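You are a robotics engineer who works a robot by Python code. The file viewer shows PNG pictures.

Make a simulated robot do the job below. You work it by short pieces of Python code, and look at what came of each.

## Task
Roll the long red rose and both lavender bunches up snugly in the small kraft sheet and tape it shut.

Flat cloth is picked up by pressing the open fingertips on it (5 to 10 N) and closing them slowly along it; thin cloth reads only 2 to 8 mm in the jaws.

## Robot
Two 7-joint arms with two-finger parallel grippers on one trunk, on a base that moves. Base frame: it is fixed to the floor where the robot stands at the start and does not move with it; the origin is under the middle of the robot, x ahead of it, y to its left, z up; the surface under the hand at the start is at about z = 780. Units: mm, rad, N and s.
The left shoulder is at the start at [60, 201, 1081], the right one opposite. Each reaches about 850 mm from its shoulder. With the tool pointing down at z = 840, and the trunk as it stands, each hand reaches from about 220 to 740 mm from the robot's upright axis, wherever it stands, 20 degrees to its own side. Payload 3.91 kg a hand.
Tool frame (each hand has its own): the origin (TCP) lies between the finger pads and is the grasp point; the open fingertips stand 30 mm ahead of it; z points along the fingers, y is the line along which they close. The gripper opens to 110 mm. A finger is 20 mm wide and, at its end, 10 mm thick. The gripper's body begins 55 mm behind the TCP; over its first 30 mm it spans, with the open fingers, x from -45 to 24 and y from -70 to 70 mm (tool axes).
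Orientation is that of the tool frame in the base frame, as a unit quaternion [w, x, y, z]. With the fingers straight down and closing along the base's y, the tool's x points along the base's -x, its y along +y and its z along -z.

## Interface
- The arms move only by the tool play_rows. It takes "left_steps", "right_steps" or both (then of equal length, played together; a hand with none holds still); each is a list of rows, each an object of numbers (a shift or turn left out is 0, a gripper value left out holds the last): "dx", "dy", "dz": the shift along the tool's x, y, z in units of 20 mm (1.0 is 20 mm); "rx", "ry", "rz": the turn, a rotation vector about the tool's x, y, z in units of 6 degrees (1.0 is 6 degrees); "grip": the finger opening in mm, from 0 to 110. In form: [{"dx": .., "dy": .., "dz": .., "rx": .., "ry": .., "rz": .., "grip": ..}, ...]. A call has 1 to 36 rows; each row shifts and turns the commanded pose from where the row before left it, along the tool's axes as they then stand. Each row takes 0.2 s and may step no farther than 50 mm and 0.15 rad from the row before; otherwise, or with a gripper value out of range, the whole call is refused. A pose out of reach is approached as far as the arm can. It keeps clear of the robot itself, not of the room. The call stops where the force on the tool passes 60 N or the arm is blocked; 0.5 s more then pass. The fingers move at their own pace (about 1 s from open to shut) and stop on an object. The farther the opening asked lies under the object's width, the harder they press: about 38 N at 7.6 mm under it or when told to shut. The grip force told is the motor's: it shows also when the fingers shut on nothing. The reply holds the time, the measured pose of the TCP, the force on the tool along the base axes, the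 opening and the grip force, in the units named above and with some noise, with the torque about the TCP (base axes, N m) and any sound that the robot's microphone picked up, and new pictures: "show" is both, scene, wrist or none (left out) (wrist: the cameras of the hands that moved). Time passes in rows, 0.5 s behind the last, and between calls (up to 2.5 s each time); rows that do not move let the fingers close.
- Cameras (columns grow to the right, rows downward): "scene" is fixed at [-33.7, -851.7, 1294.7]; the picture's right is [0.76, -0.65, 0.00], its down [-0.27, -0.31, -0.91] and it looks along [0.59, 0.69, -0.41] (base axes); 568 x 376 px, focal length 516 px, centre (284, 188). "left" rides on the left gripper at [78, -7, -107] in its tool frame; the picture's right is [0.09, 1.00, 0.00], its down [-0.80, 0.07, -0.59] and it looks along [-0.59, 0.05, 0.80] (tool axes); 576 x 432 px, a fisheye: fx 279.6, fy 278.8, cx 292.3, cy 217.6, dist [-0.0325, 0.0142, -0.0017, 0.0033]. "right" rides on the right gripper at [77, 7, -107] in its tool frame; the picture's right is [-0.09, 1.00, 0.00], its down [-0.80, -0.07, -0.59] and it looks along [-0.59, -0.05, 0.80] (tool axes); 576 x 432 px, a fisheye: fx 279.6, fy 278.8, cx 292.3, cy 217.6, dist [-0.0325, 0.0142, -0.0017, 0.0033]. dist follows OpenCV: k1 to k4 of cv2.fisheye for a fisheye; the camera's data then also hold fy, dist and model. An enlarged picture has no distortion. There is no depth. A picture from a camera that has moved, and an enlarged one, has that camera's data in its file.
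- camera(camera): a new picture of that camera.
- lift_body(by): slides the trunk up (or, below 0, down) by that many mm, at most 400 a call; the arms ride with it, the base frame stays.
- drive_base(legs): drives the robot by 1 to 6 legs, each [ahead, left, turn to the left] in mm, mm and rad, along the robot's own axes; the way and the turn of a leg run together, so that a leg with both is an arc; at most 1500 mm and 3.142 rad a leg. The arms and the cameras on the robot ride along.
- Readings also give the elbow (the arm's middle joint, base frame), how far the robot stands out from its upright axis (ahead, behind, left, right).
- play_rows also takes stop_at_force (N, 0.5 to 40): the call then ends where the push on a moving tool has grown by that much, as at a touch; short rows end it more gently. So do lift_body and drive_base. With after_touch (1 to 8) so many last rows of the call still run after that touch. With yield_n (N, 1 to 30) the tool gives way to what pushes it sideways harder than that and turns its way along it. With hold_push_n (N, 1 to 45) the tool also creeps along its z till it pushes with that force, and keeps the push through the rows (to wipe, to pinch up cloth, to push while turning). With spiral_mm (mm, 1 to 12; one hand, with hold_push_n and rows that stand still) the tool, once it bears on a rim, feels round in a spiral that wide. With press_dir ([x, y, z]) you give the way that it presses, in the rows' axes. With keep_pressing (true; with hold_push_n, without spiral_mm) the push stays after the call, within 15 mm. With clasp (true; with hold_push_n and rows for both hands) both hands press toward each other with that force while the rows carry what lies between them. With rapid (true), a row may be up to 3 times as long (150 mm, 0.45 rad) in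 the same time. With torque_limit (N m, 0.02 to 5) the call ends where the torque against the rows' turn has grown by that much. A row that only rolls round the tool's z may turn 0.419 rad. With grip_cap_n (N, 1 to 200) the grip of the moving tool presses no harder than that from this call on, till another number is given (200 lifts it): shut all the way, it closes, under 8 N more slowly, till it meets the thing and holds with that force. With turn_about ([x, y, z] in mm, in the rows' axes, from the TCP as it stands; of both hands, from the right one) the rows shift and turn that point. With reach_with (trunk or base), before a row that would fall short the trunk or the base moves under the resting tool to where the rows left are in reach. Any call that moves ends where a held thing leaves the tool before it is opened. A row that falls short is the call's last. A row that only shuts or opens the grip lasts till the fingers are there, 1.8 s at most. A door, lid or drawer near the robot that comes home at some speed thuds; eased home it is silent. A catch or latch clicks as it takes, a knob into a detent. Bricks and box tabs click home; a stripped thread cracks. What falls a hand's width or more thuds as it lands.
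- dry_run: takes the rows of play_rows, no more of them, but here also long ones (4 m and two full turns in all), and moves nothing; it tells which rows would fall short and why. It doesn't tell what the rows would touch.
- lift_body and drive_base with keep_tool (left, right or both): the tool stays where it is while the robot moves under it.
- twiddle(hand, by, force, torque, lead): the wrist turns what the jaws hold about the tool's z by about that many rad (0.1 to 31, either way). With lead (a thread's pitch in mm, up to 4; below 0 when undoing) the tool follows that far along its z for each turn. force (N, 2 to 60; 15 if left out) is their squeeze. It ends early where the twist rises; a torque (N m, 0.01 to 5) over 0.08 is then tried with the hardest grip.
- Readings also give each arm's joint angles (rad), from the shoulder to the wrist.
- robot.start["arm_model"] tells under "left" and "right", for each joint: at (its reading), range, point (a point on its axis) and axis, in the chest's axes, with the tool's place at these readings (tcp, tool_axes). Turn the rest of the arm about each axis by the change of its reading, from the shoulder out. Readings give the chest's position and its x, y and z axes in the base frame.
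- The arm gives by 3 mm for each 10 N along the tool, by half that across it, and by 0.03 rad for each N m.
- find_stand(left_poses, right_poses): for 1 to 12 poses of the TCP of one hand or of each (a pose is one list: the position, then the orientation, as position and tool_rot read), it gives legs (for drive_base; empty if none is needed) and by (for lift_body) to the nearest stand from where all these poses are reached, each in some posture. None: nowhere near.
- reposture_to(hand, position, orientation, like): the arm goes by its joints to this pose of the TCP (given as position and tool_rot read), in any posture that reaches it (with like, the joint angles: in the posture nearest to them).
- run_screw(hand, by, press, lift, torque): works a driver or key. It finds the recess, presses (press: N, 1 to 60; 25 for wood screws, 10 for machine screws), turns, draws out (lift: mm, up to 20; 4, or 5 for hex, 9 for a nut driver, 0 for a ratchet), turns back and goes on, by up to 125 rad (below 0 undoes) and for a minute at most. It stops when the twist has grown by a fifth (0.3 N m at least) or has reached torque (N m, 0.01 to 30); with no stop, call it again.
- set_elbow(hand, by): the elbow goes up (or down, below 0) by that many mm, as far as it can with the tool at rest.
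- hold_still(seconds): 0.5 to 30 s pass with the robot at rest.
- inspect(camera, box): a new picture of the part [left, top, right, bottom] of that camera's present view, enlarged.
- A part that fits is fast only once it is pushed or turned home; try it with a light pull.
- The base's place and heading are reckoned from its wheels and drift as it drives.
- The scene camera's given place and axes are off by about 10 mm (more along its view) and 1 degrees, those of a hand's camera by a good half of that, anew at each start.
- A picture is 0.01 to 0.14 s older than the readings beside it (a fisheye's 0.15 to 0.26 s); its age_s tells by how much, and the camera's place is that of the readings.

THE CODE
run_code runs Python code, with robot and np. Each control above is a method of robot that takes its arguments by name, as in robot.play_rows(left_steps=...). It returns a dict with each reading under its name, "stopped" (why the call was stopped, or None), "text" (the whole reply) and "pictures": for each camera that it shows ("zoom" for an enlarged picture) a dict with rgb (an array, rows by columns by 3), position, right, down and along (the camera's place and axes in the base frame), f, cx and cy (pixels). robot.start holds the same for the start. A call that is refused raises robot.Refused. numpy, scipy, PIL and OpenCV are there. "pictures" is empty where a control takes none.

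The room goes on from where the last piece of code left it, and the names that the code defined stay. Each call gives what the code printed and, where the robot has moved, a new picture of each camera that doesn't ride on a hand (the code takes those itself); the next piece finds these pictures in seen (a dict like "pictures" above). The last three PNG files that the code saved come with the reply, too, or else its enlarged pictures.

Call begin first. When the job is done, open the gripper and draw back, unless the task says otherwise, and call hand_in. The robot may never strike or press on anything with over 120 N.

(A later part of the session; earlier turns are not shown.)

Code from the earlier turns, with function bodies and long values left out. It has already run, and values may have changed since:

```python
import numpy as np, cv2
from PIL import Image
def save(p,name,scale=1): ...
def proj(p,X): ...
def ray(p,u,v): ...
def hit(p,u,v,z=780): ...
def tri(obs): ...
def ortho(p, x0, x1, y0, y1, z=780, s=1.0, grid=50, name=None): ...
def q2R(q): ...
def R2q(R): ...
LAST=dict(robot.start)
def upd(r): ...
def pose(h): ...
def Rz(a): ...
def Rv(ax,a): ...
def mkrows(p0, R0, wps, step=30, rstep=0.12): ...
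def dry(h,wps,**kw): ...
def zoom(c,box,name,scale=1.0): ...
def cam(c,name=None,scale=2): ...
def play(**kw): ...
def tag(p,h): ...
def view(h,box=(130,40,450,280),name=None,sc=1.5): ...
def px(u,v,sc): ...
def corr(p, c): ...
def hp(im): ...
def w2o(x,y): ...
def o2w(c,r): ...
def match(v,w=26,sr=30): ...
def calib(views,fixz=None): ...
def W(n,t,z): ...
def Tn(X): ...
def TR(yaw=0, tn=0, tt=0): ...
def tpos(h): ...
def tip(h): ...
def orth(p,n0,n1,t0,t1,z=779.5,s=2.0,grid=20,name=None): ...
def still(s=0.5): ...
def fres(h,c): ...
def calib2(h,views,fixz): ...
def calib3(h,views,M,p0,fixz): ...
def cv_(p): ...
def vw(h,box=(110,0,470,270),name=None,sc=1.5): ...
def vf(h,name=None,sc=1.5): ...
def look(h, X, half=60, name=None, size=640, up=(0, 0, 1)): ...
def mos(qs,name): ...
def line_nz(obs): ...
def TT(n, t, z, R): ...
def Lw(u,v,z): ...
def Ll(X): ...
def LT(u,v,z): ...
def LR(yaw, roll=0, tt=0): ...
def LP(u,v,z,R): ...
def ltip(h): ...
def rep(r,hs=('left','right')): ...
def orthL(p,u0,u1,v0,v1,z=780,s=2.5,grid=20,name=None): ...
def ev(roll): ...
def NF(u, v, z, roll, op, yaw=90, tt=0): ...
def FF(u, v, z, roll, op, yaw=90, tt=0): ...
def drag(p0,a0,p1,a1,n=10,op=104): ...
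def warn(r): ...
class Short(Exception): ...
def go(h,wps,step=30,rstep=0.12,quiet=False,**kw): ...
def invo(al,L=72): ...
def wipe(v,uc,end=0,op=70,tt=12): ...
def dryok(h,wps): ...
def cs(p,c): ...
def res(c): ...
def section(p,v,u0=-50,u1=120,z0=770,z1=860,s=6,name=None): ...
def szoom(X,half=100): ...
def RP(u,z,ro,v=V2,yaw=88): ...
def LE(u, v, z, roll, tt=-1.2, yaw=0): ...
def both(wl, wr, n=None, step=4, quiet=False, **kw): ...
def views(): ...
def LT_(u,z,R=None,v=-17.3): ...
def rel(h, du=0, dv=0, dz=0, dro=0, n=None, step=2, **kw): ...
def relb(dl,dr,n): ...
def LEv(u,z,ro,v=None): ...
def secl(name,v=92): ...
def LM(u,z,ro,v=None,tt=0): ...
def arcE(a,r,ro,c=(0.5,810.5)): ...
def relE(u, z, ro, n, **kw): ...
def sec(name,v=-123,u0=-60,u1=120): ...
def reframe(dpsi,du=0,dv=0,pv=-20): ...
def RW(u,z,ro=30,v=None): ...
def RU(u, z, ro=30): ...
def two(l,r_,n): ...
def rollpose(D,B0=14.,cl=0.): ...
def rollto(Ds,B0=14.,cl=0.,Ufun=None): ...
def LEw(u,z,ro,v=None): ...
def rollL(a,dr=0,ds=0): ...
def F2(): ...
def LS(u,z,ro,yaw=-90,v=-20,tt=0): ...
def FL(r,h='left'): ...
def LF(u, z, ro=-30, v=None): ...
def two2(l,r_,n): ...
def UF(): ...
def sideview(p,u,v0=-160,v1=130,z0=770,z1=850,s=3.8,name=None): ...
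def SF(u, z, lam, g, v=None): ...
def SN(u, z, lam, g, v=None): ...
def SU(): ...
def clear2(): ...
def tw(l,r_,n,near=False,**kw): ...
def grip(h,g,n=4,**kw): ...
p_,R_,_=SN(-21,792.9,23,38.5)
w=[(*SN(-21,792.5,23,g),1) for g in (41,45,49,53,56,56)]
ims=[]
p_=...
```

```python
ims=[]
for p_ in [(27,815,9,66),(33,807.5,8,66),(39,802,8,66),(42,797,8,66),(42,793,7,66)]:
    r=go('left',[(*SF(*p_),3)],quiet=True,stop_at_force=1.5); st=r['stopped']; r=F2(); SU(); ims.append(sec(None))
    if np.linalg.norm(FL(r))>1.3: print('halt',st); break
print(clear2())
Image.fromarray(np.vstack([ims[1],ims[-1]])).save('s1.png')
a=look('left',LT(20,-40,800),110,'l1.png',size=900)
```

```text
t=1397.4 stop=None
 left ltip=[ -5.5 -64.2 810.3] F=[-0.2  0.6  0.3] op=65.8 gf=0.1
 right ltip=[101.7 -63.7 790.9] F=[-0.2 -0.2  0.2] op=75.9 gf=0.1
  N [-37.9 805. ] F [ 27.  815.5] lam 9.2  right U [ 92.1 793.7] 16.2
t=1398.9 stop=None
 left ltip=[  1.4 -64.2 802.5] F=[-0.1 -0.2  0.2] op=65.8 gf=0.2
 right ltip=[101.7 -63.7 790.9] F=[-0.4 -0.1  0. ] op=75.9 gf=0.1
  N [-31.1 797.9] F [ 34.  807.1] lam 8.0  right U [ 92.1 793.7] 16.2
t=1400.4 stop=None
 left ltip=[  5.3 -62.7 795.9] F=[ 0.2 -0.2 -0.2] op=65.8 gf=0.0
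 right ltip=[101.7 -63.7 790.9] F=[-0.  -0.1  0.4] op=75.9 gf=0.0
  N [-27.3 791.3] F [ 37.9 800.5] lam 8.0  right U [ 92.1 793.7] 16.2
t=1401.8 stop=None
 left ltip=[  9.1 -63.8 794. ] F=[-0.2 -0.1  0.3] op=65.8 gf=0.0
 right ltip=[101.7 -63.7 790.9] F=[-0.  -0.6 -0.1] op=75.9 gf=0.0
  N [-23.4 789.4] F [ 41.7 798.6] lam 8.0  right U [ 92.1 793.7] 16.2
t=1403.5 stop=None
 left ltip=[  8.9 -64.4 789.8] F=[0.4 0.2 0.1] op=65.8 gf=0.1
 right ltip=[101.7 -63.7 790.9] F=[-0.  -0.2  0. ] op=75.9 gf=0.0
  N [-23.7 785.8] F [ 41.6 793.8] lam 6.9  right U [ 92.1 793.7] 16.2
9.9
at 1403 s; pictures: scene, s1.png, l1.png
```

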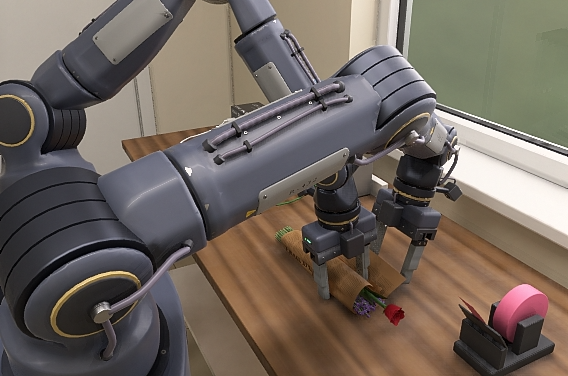

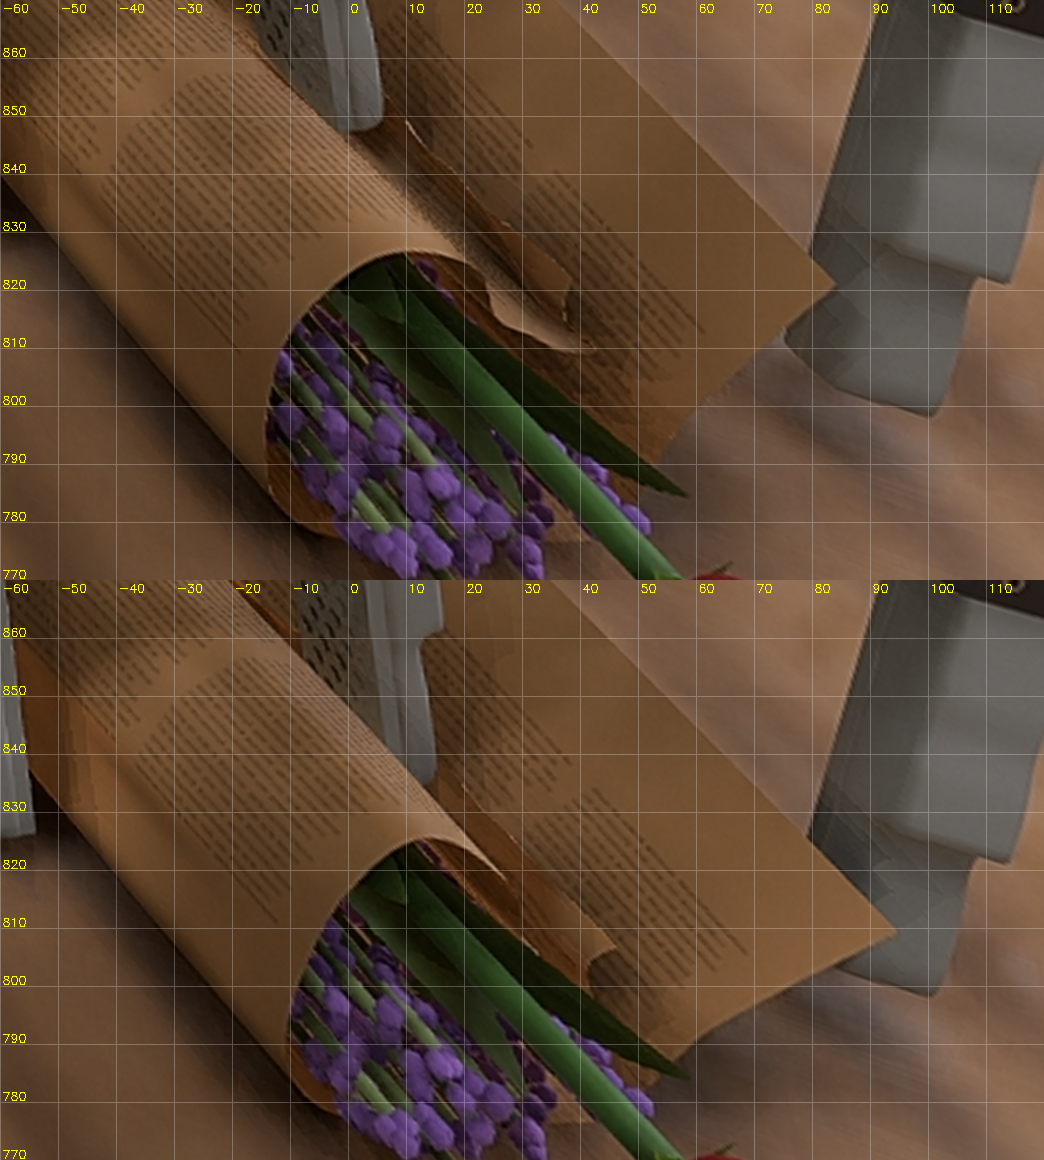

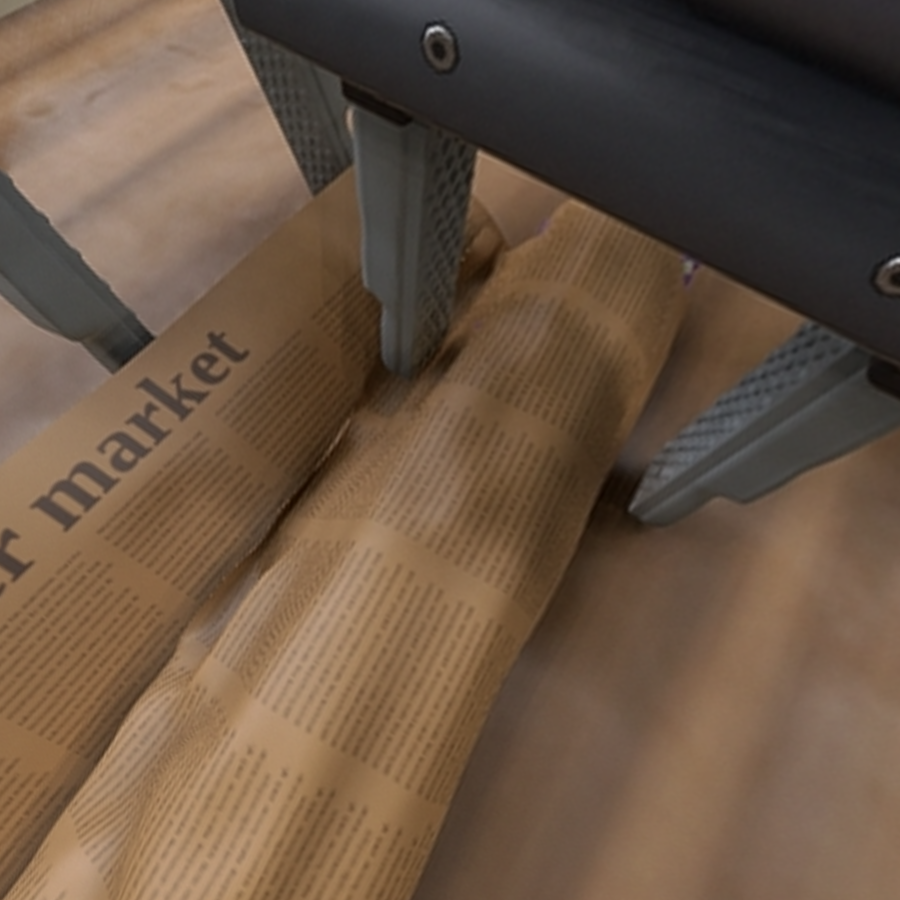

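```python
ims=[]
w=[(*SF(41,795+ (66-g)*0.15,7+(66-g)*0.45,g),1) for g in (63,60,57,54,54)]
go('left',w,quiet=True,grip_cap_n=8); F2(); SU(); ims.append(sec(None))
p_,R_,_=SF(38.5,797.5,15,50.5)
go('left',[(p_,R_,None,2),(p_,R_,46,8)],quiet=True,grip_cap_n=3); F2(); SU(); ims.append(sec(None))
Image.fromarray(np.vstack(ims)).save('s1.png')
a=look('left',LT(20,-40,800),110,'l1.png',size=900)
```

```text
t=1405.2 stop=None
 left ltip=[ 14.5 -64.4 790.9] F=[-0.3 -0.6  0.8] op=54.0 gf=0.3
 right ltip=[101.7 -63.7 790.8] F=[-0.3  0.2 -0.2] op=75.9 gf=0.0
  N [-11.8 785. ] F [ 40.9 796.8] lam 12.6  right U [ 92.1 793.6] 16.2
t=1408.7 stop=None
 left ltip=[ 14.3 -63.2 790.5] F=[0.  0.3 0.9] op=49.4 gf=1.9
 right ltip=[101.7 -63.7 790.9] F=[-0.1 -0.  -0.1] op=75.9 gf=0.0
  N [ -9.5 784.1] F [ 38.2 796.9] lam 15.0  right U [ 92.1 793.7] 16.2
at 1409 s; pictures: scene, s1.png, l1.png
```

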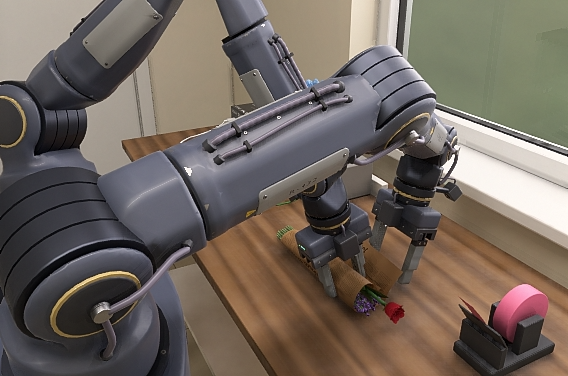

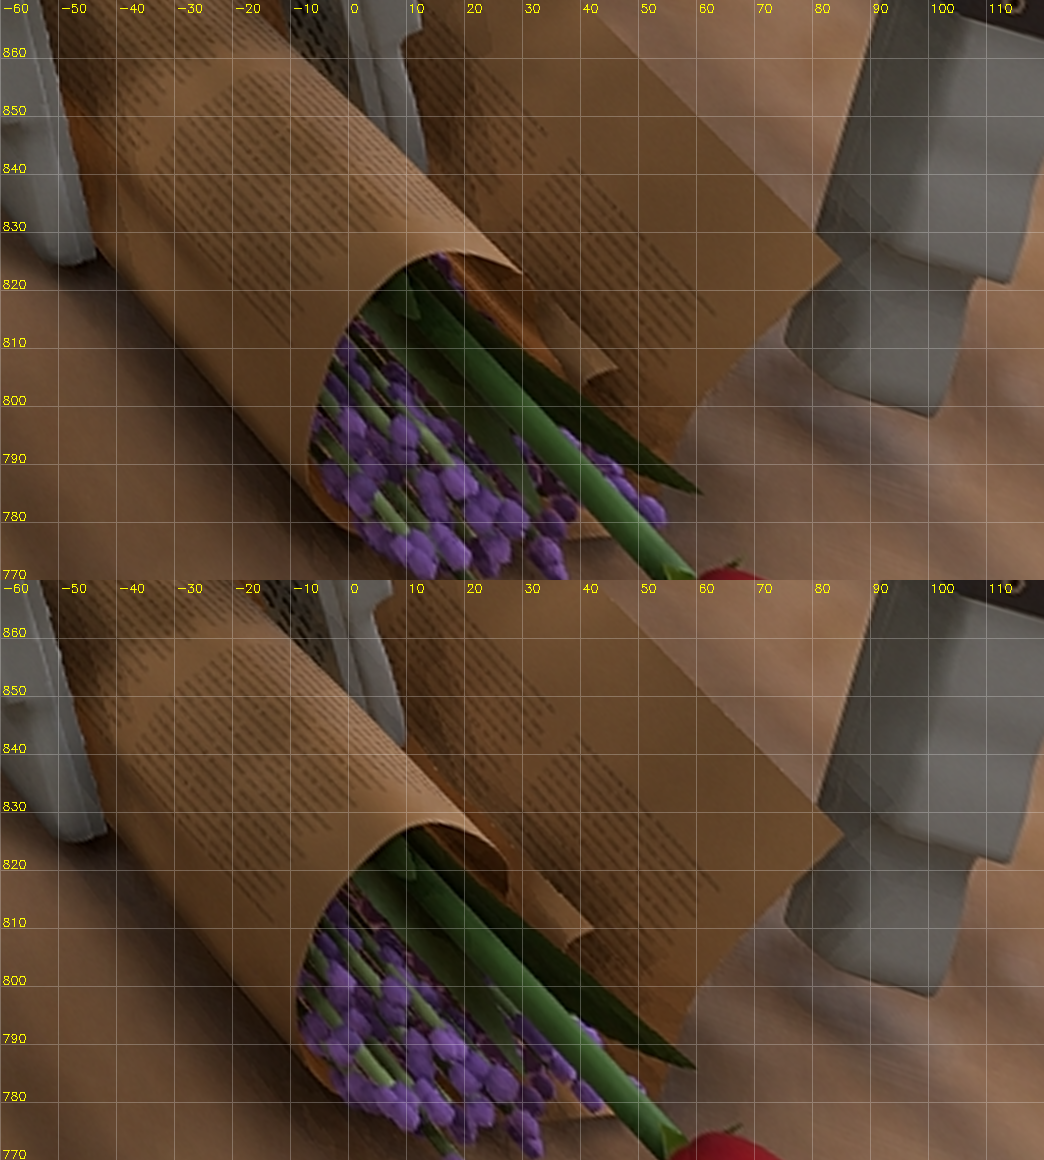

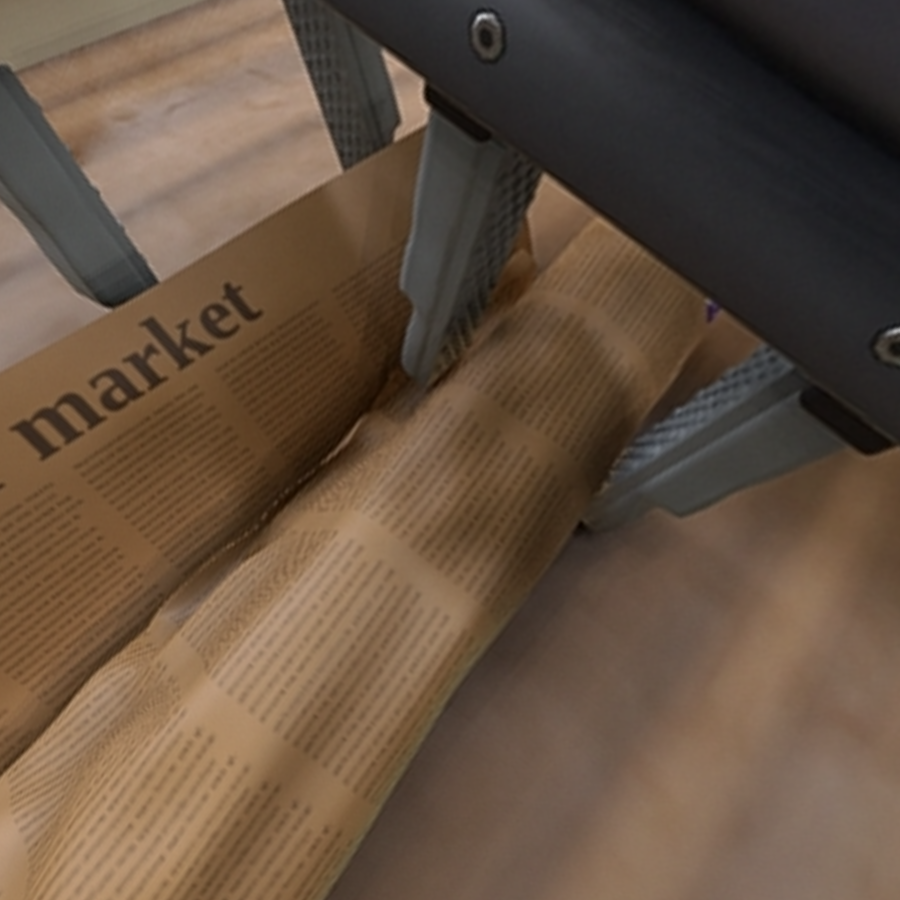

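```python
ims=[]
w=[(*RU(85,793,27),None,4),(*RU(70,795,38),None,5)]
if dryok('right',w+[(*RU(55,795,42),None,3),(*RU(36,810,43),None,3)]):
  go('right',w,quiet=True); F2(); SU(); print(clear2())
  for r_ in [(56,795,42),(52,799,42),(47.5,803.5,42),(43,807,43),(38.5,809.5,43)]:
    r=go('right',[(*RU(*r_),None,4)],quiet=True,stop_at_force=2.5); st=r['stopped']; r=F2(); SU(); print(clear2()); ims.append(sec(None))
    if st or np.linalg.norm(FL(r,'right'))>1.8: print('halt',st); break
Image.fromarray(np.vstack([ims[1],ims[2]])).save('s1.png'); Image.fromarray(np.vstack(ims[-2:])).save('s2.png')
a=look('left',LT(20,-20,810),120,'l1.png',size=900)
```

```text
t=1411.9 stop=None
 left ltip=[ 14.3 -63.1 790.5] F=[-0.2 -0.   1. ] op=49.4 gf=2.1
 right ltip=[ 81.  -63.9 789.1] F=[ 0.4 -0.2 -0.1] op=75.9 gf=0.2
  N [ -9.5 784.1] F [ 38.2 796.9] lam 15.1  right U [ 72.9 795. ] 35.7
30.2
t=1412.7 stop=None
 right ltip=[ 75.8 -63.7 788.7] F=[ 0.4 -0.1 -0.6] op=75.9 gf=0.0
 right hand out of reach, approached as far as the arm can: row 2 (row 2: the arm would meet the other arm; short by 3.0 mm and 0.017 rad)
Traceback (most recent call last):
  File "code232", line 6, in <module>
    r=go('right',[(*RU(*r_),None,4)],quiet=True,stop_at_force=2.5); st=r['stopped']; r=F2(); SU(); print(clear2()); ims.append(sec(None))
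  File "code58", line 11, in go
    if any('reach' in x for x in w): rep(r,(h,)); raise Short(w)
                                                  ^^^^^^^^^^^^^^
Short: ['right hand out of reach, approached as far as the arm can: row 2 (row 2: the arm would meet the other arm; short by 3.0 mm and 0.017 rad)']
at 1413 s; pictures: scene
```

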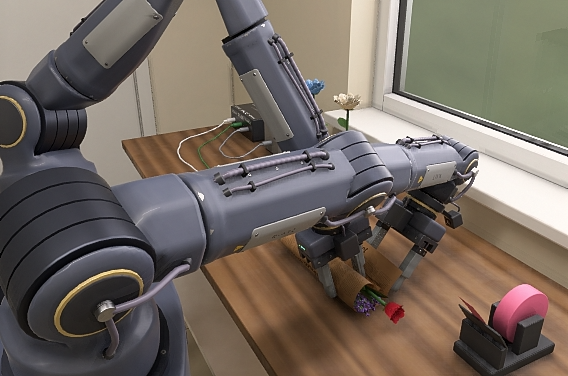

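```python
print(LAST['right_elbow'],LAST['left_elbow'],LAST['right_joint angles'],LAST['trunk travel left (down, up)'])
r=upd(robot.set_elbow(hand='right',by=60)); print(r['text'][:300]); print(LAST['right_elbow']); F2(); SU()
w=[(*RU(56,795,40),None,4),(*RU(47.5,803.5,41),None,4),(*RU(38.5,809.5,42),None,4),(*RU(30,818,42),None,3)]
print(robot.dry_run(right_steps=mkrows(*pose('right'),w))['text'][:500])
```

```text
[392.3, -477.7, 1043.4] [338.5, -272.9, 1293.1] [-0.204, 1.751, 0.311, 0.159, -0.452, 1.965, -2.794] [-524.0, 66.0]
time_s: 1413.2
left_position: [490.2, -398.7, 819.5]
left_tool_rot: [0.103, 0.773, 0.621, 0.081]
left_contact_force: [0.5, -0.5, 0.8]
left_wrist_torque: [-0.01, -0.02, 0.01]
left_opening: 49.4
left_gripper_force: 2.5
left_joint angles: [-0.721, 1.089, -0.295, 1.766, -0.59, 0.319, -0.438]
left_elbow:
[392.3, -477.7, 1043.4]
t=1413.7 stop=None
 left ltip=[ 14.3 -63.1 790.5] F=[-0.1  0.1  1.2] op=49.4 gf=1.5
 right ltip=[ 75.6 -63.7 788.8] F=[ 0.2 -0.1  0. ] op=75.9 gf=0.0
  N [ -9.5 784.1] F [ 38.2 796.9] lam 15.1  right U [ 67.7 794.9] 37.7
every row is in reach
at 1414 s; pictures: scene
```

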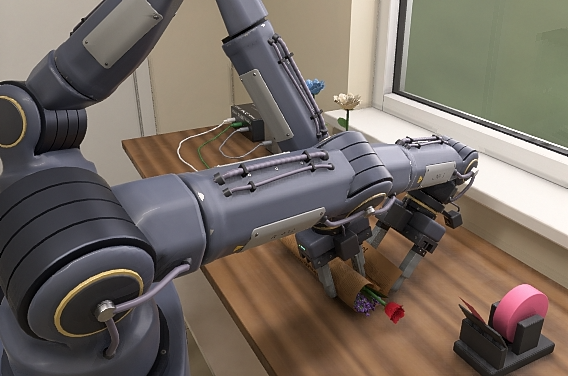

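```python
ims=[]
for r_ in [(57,794,35),(52,798.5,36.5),(47.5,803.5,38),(43,807,39.5),(38.5,809.5,41)]:
    r=go('right',[(*RU(*r_),None,4)],quiet=True,stop_at_force=2.5); st=r['stopped']; r=F2(); SU(); print(clear2()); ims.append(sec(None))
    if st or np.linalg.norm(FL(r,'right'))>1.8: print('halt',st); break
Image.fromarray(np.vstack([ims[1],ims[2]])).save('s1.png'); Image.fromarray(np.vstack(ims[-2:])).save('s2.png')
a=look('left',LT(20,-20,810),120,'l1.png',size=900)
```

```text
t=1416.2 stop=None
 left ltip=[ 14.3 -63.1 790.5] F=[0.3 0.5 0.5] op=49.4 gf=1.5
 right ltip=[ 65.7 -65.  787.9] F=[-0.  -0.1 -0.2] op=75.9 gf=0.0
  N [ -9.5 784.1] F [ 38.2 796.9] lam 15.1  right U [ 57.5 793.6] 35.1
14.5
t=1417.8 stop=None
 left ltip=[ 14.3 -63.1 790.5] F=[-0.1  0.1  1.2] op=49.3 gf=1.8
 right ltip=[ 58.7 -63.2 792.3] F=[0.1 0.3 0. ] op=75.9 gf=0.0
  N [ -9.5 784.1] F [ 38.1 796.9] lam 15.0  right U [ 50.7 798.2] 36.1
8.5
t=1419.7 stop=None
 left ltip=[ 14.3 -63.1 790.5] F=[-0.1  0.6  0.8] op=49.0 gf=2.0
 right ltip=[ 56.5 -63.4 798.4] F=[ 0.6 -0.3 -0.2] op=75.9 gf=0.0
  N [ -9.3 784.2] F [ 38.  796.9] lam 15.1  right U [ 48.6 804.6] 38.2
11.2
t=1421.7 stop=None
 left ltip=[ 14.2 -63.1 790.5] F=[-0.2 -0.3  1. ] op=49.0 gf=2.1
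 right ltip=[ 49.8 -64.2 801.5] F=[ 0.4 -0.1 -0.1] op=75.9 gf=0.1
  N [ -9.4 784.2] F [ 37.9 796.9] lam 15.1  right U [ 42.1 807.9] 39.4
7.5
t=1423.3 stop=None
 left ltip=[ 14.2 -63.2 790.6] F=[-0.6  0.1  0.9] op=49.0 gf=1.5
 right ltip=[ 48.  -64.7 800.8] F=[ 1.2 -0.6 -0.3] op=75.9 gf=0.0
  N [ -9.5 784.3] F [ 37.8 797. ] lam 15.1  right U [ 40.4 807.4] 40.9
7.7
at 1423 s; pictures: scene, s1.png, s2.png, l1.png
```

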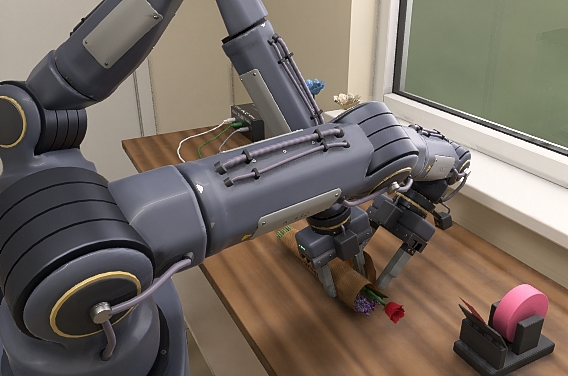

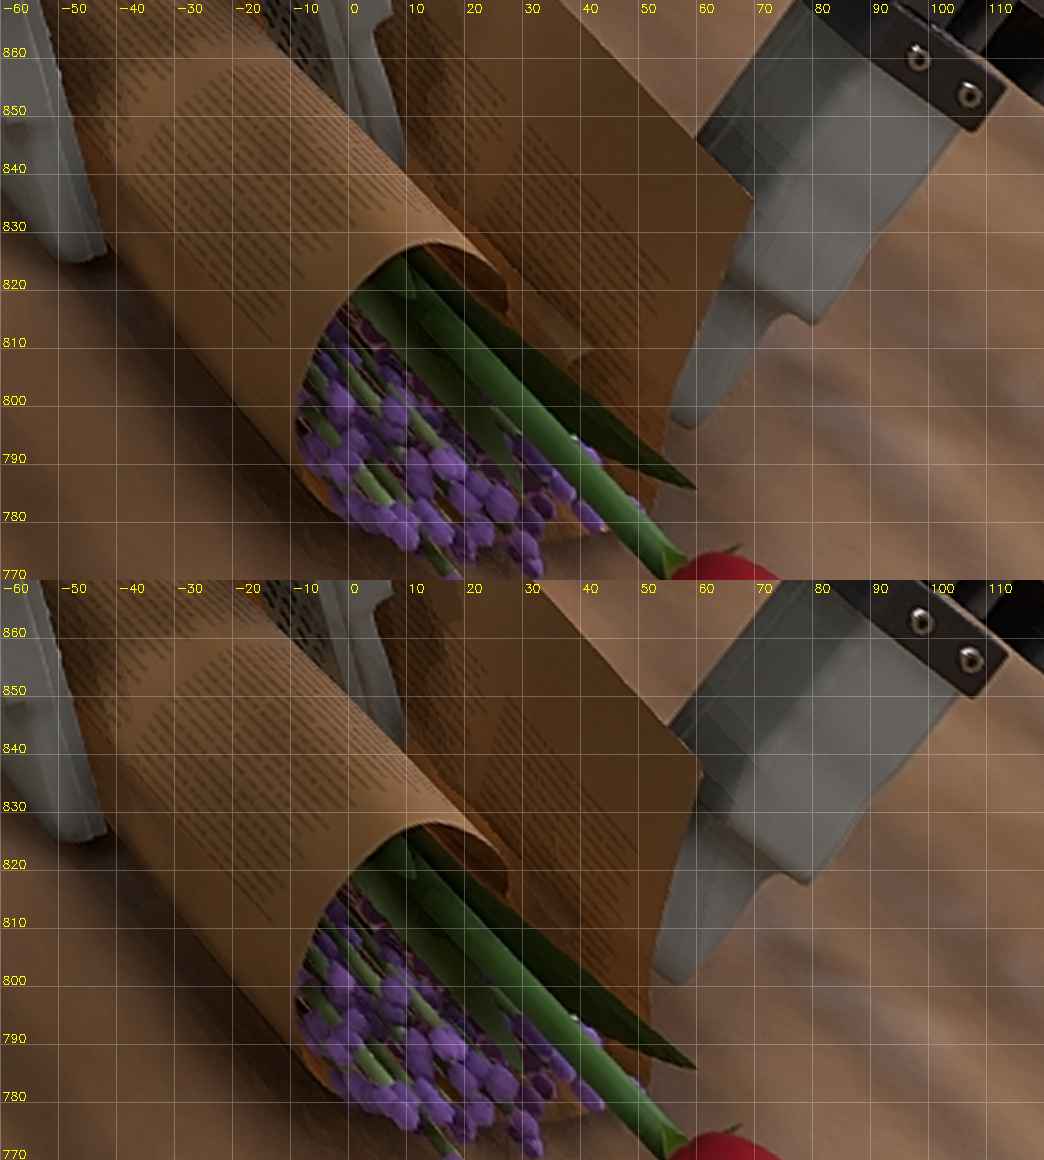

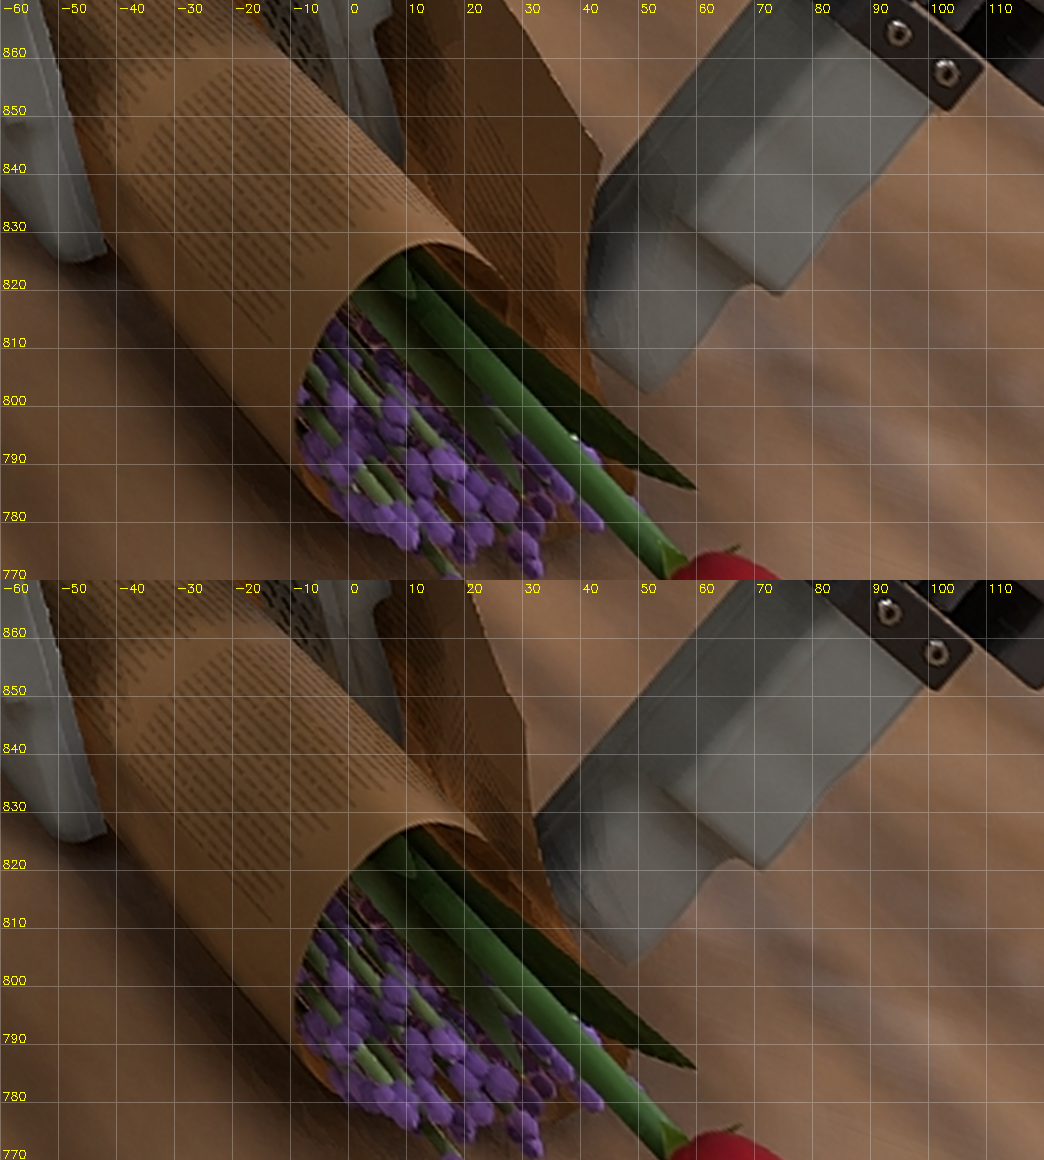

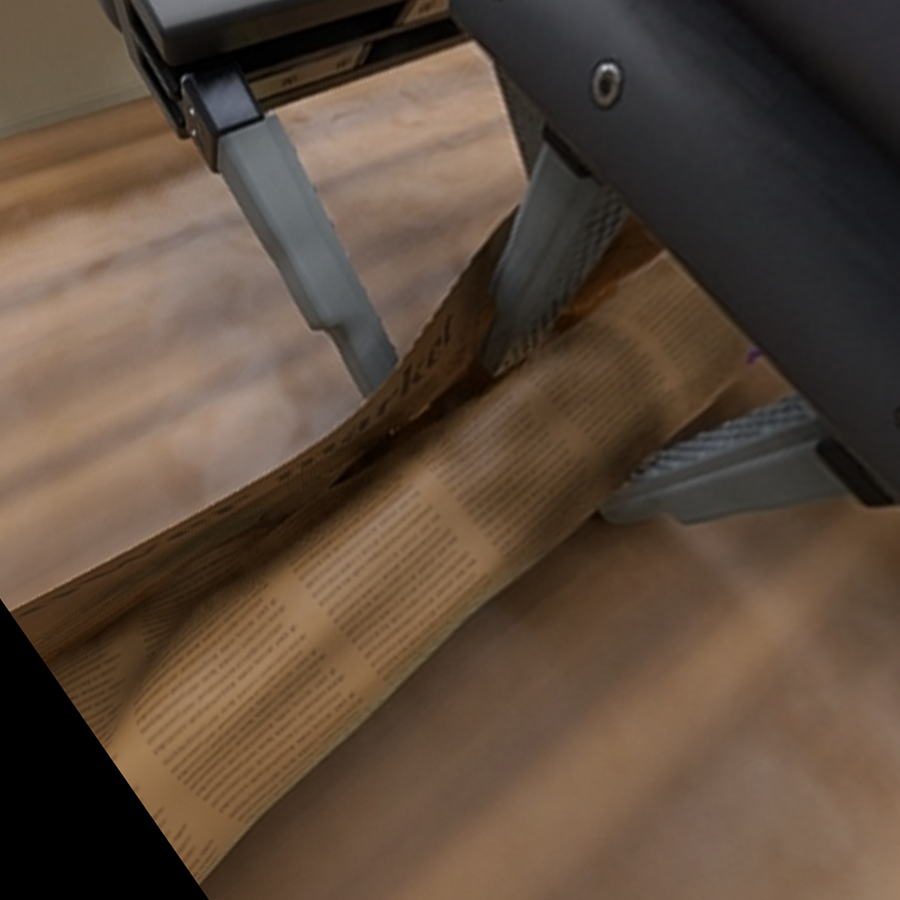

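```python
F2(); SU(); print(clear2())
sec('a.png')
a=look('scene',LT(20,-30,815),150,size=900,name='b.png')
l=cv_(tag(cam('left'),'left')); r=cv_(tag(cam('right'),'right'))
from PIL import Image
Image.fromarray(np.hstack([l['rgb'],r['rgb']])).save('c.png')
```

```text
t=1423.8 stop=None
 left ltip=[ 14.2 -63.2 790.6] F=[-0.5  0.2  0.8] op=49.0 gf=2.1
 right ltip=[ 48.  -64.7 800.8] F=[ 0.9  0.  -0.5] op=75.9 gf=0.0
  N [ -9.5 784.3] F [ 37.8 797. ] lam 15.1  right U [ 40.4 807.4] 40.9
7.7
at 1424 s; pictures: scene, a.png, b.png, c.png
```

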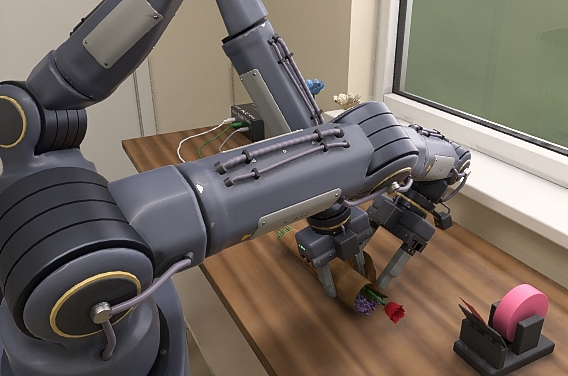

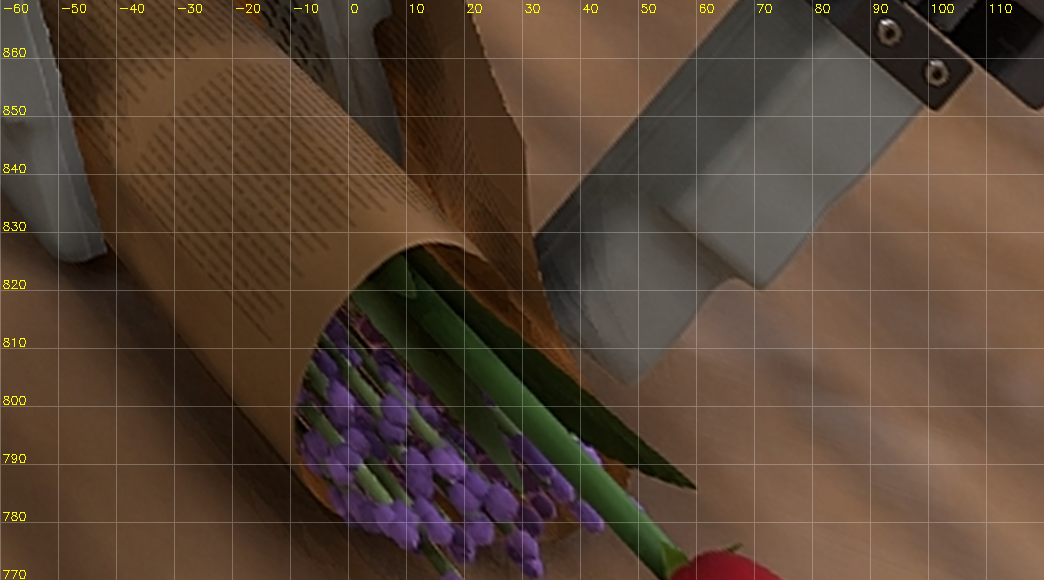

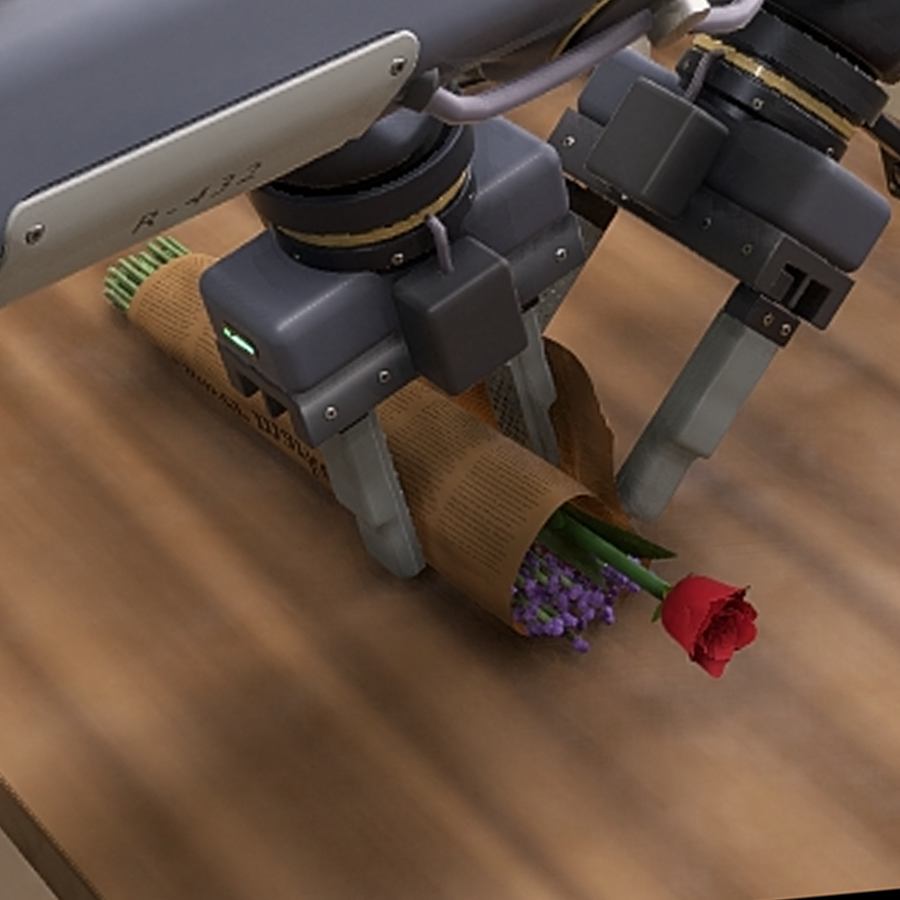

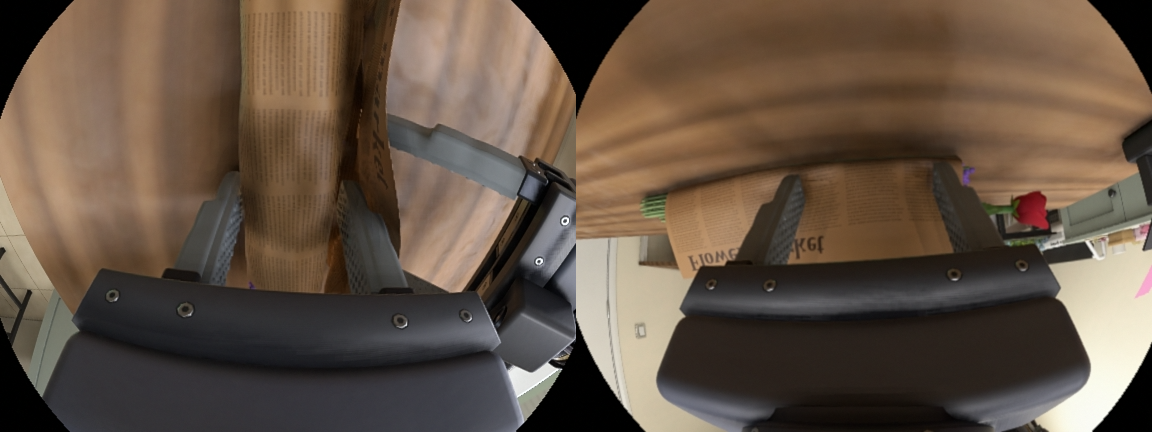

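```python
go('left',[(*SN(-10,785.5,17,52.5),3)],quiet=True,grip_cap_n=8)
r=F2(); SU()
go('left',[(*SN(-10,787,25,54),4)],quiet=True)
r=F2(); SU()
go('left',[(*SN(-10,788,33,55),4)],quiet=True)
r=F2(); SU(); print(clear2())
sec('a.png')
a=look('scene',LT(20,-60,815),100,size=800,name='b.png')
```

```text
t=1425.5 stop=None
 left ltip=[ 15.  -65.1 794.2] F=[-0.9  0.1 -0.3] op=52.3 gf=0.0
 right ltip=[ 48.  -64.8 800.9] F=[ 0.6 -0.1  0.7] op=75.9 gf=0.0
  N [-10.  786.6] F [ 40.  801.8] lam 16.8  right U [ 40.5 807.5] 40.9
t=1428.1 stop=None
 left ltip=[ 15.5 -64.6 796.1] F=[-0.2  0.2  0.2] op=55.8 gf=0.1
 right ltip=[ 47.9 -64.9 800.8] F=[ 0.3 -0.2  0.1] op=75.9 gf=0.3
  N [ -9.9 784.4] F [ 40.8 807.7] lam 24.7  right U [ 40.4 807.4] 40.9
t=1429.8 stop=None
 left ltip=[ 13.1 -63.9 804. ] F=[-0.3 -0.3 -0.2] op=55.4 gf=0.2
 right ltip=[ 47.9 -65.  800.8] F=[-0.4  0.1 -0. ] op=75.9 gf=0.1
  N [-10.1 788.8] F [ 36.2 819.2] lam 33.2  right U [ 40.3 807.4] 40.9
30.4
at 1430 s; pictures: scene, a.png, b.png
```

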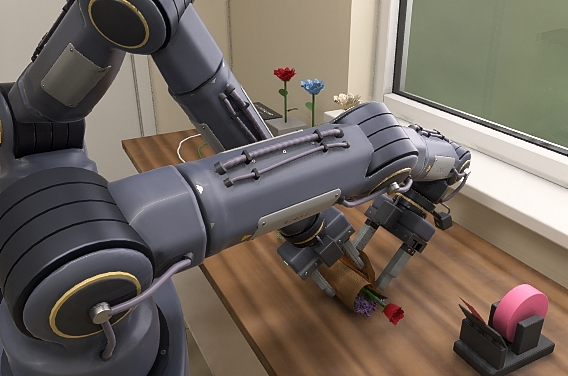

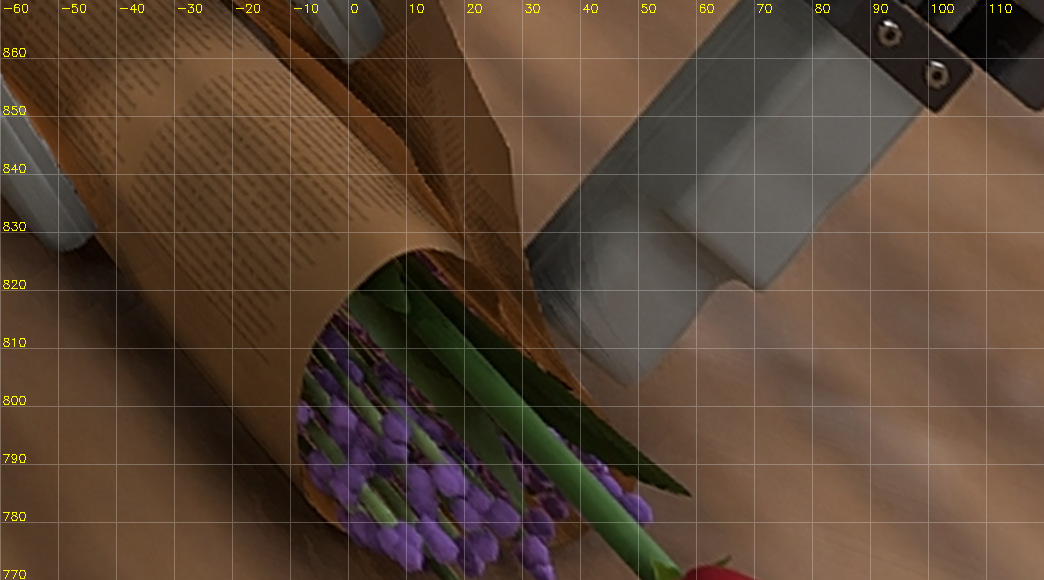

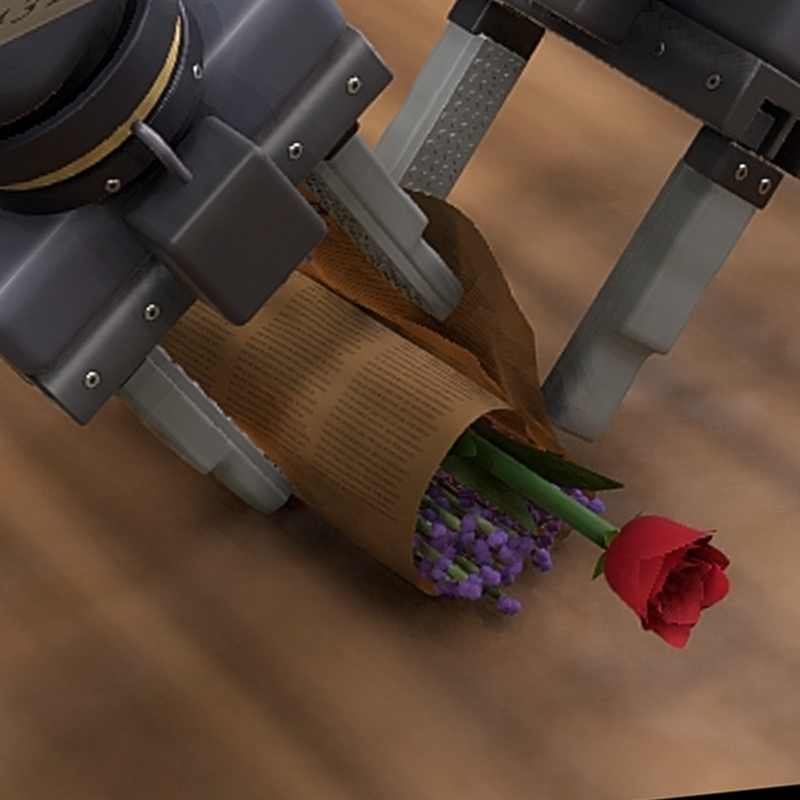

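```python
a=look('scene',LT(25,-100,815),50,size=900,name='a.png')
b=look('left',LT(25,-10,815),80,size=900,name='b.png',up=(0,1,0))
```

```text
at 1430 s; pictures: a.png, b.png
```

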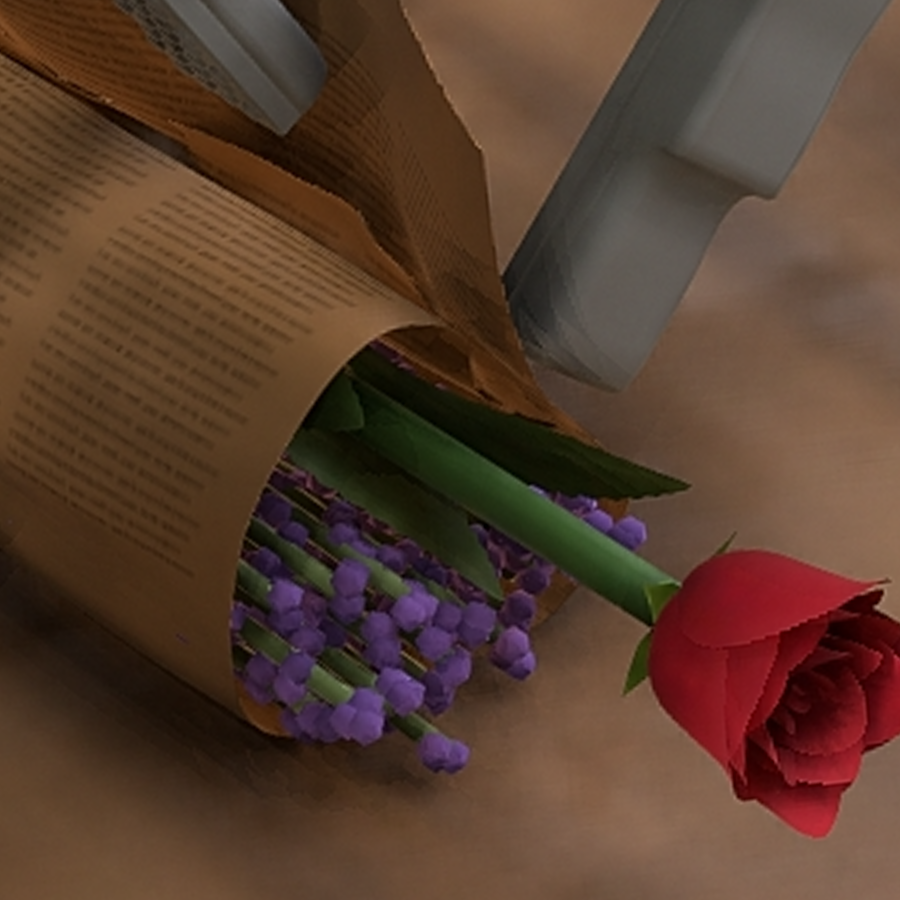

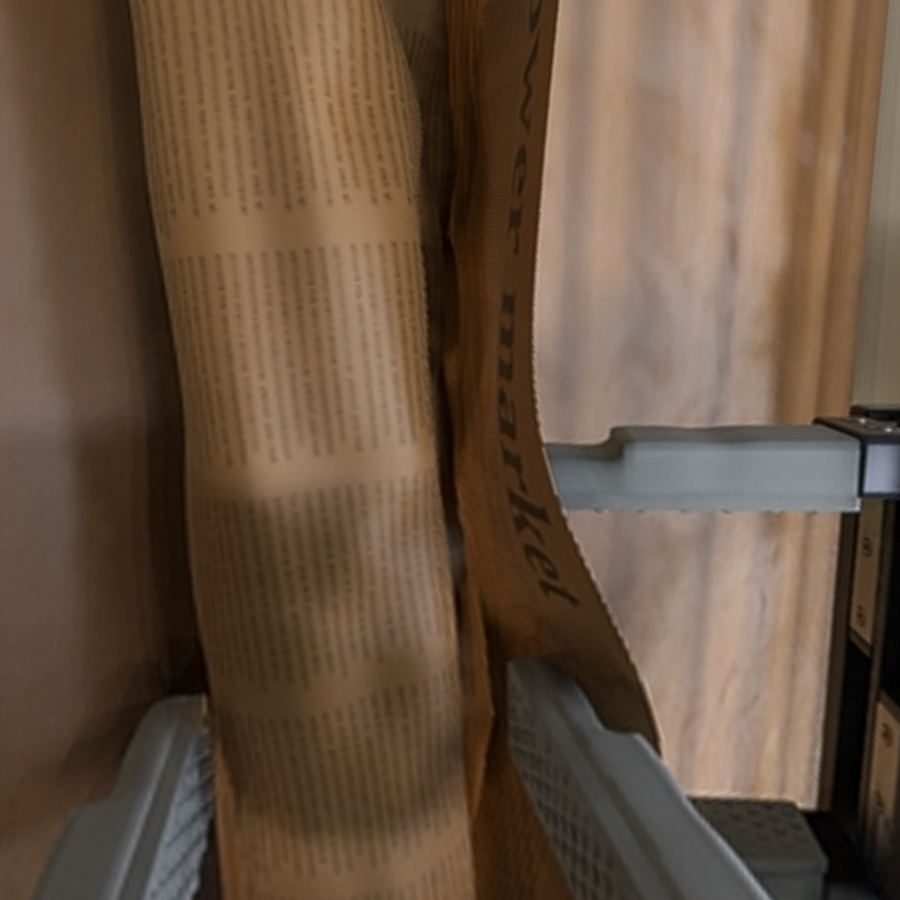

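```python
w=[(*SN(-10.5,789.5,43,58),4),(*SN(-10.5,791,53,64),4)]
print(dryok('left',w))
go('left',w[:1],quiet=True); r=F2(); SU()
go('right',[(*RU(37,811.5,40),None,3)],quiet=True); r=F2(); SU()
go('left',w[1:],quiet=True); r=F2(); SU(); print(clear2())
sec('a.png')
a=look('scene',LT(20,-60,815),100,size=800,name='b.png')
```

```text
True
t=1431.5 stop=None
 left ltip=[ 10.8 -63.7 810.1] F=[-0.1 -0.  -0. ] op=58.3 gf=0.2
 right ltip=[ 47.8 -65.1 800.8] F=[ 0.  -0.2  0.2] op=75.7 gf=0.7
  N [-10.6 790.3] F [ 32.1 830. ] lam 43.0  right U [ 40.2 807.4] 40.9
t=1432.8 stop=None
 left ltip=[ 10.7 -63.8 810. ] F=[-0.6  0.1 -0.1] op=58.3 gf=0.5
 right ltip=[ 44.4 -62.7 805.4] F=[ 0.4  0.4 -0.3] op=75.7 gf=0.0
  N [-10.7 790.2] F [ 32.  829.9] lam 43.0  right U [ 36.8 811.8] 40.4
t=1435.5 stop=None
 left ltip=[  8.1 -63.6 817.3] F=[-0.3 -0.6 -0.5] op=64.4 gf=0.2
 right ltip=[ 43.9 -64.3 804.7] F=[ 0.1  0.4 -0. ] op=75.8 gf=0.2
  N [-11.4 791.6] F [ 27.6 842.9] lam 52.8  right U [ 36.3 811.1] 40.4
47.4
at 1436 s; pictures: scene, a.png, b.png
```

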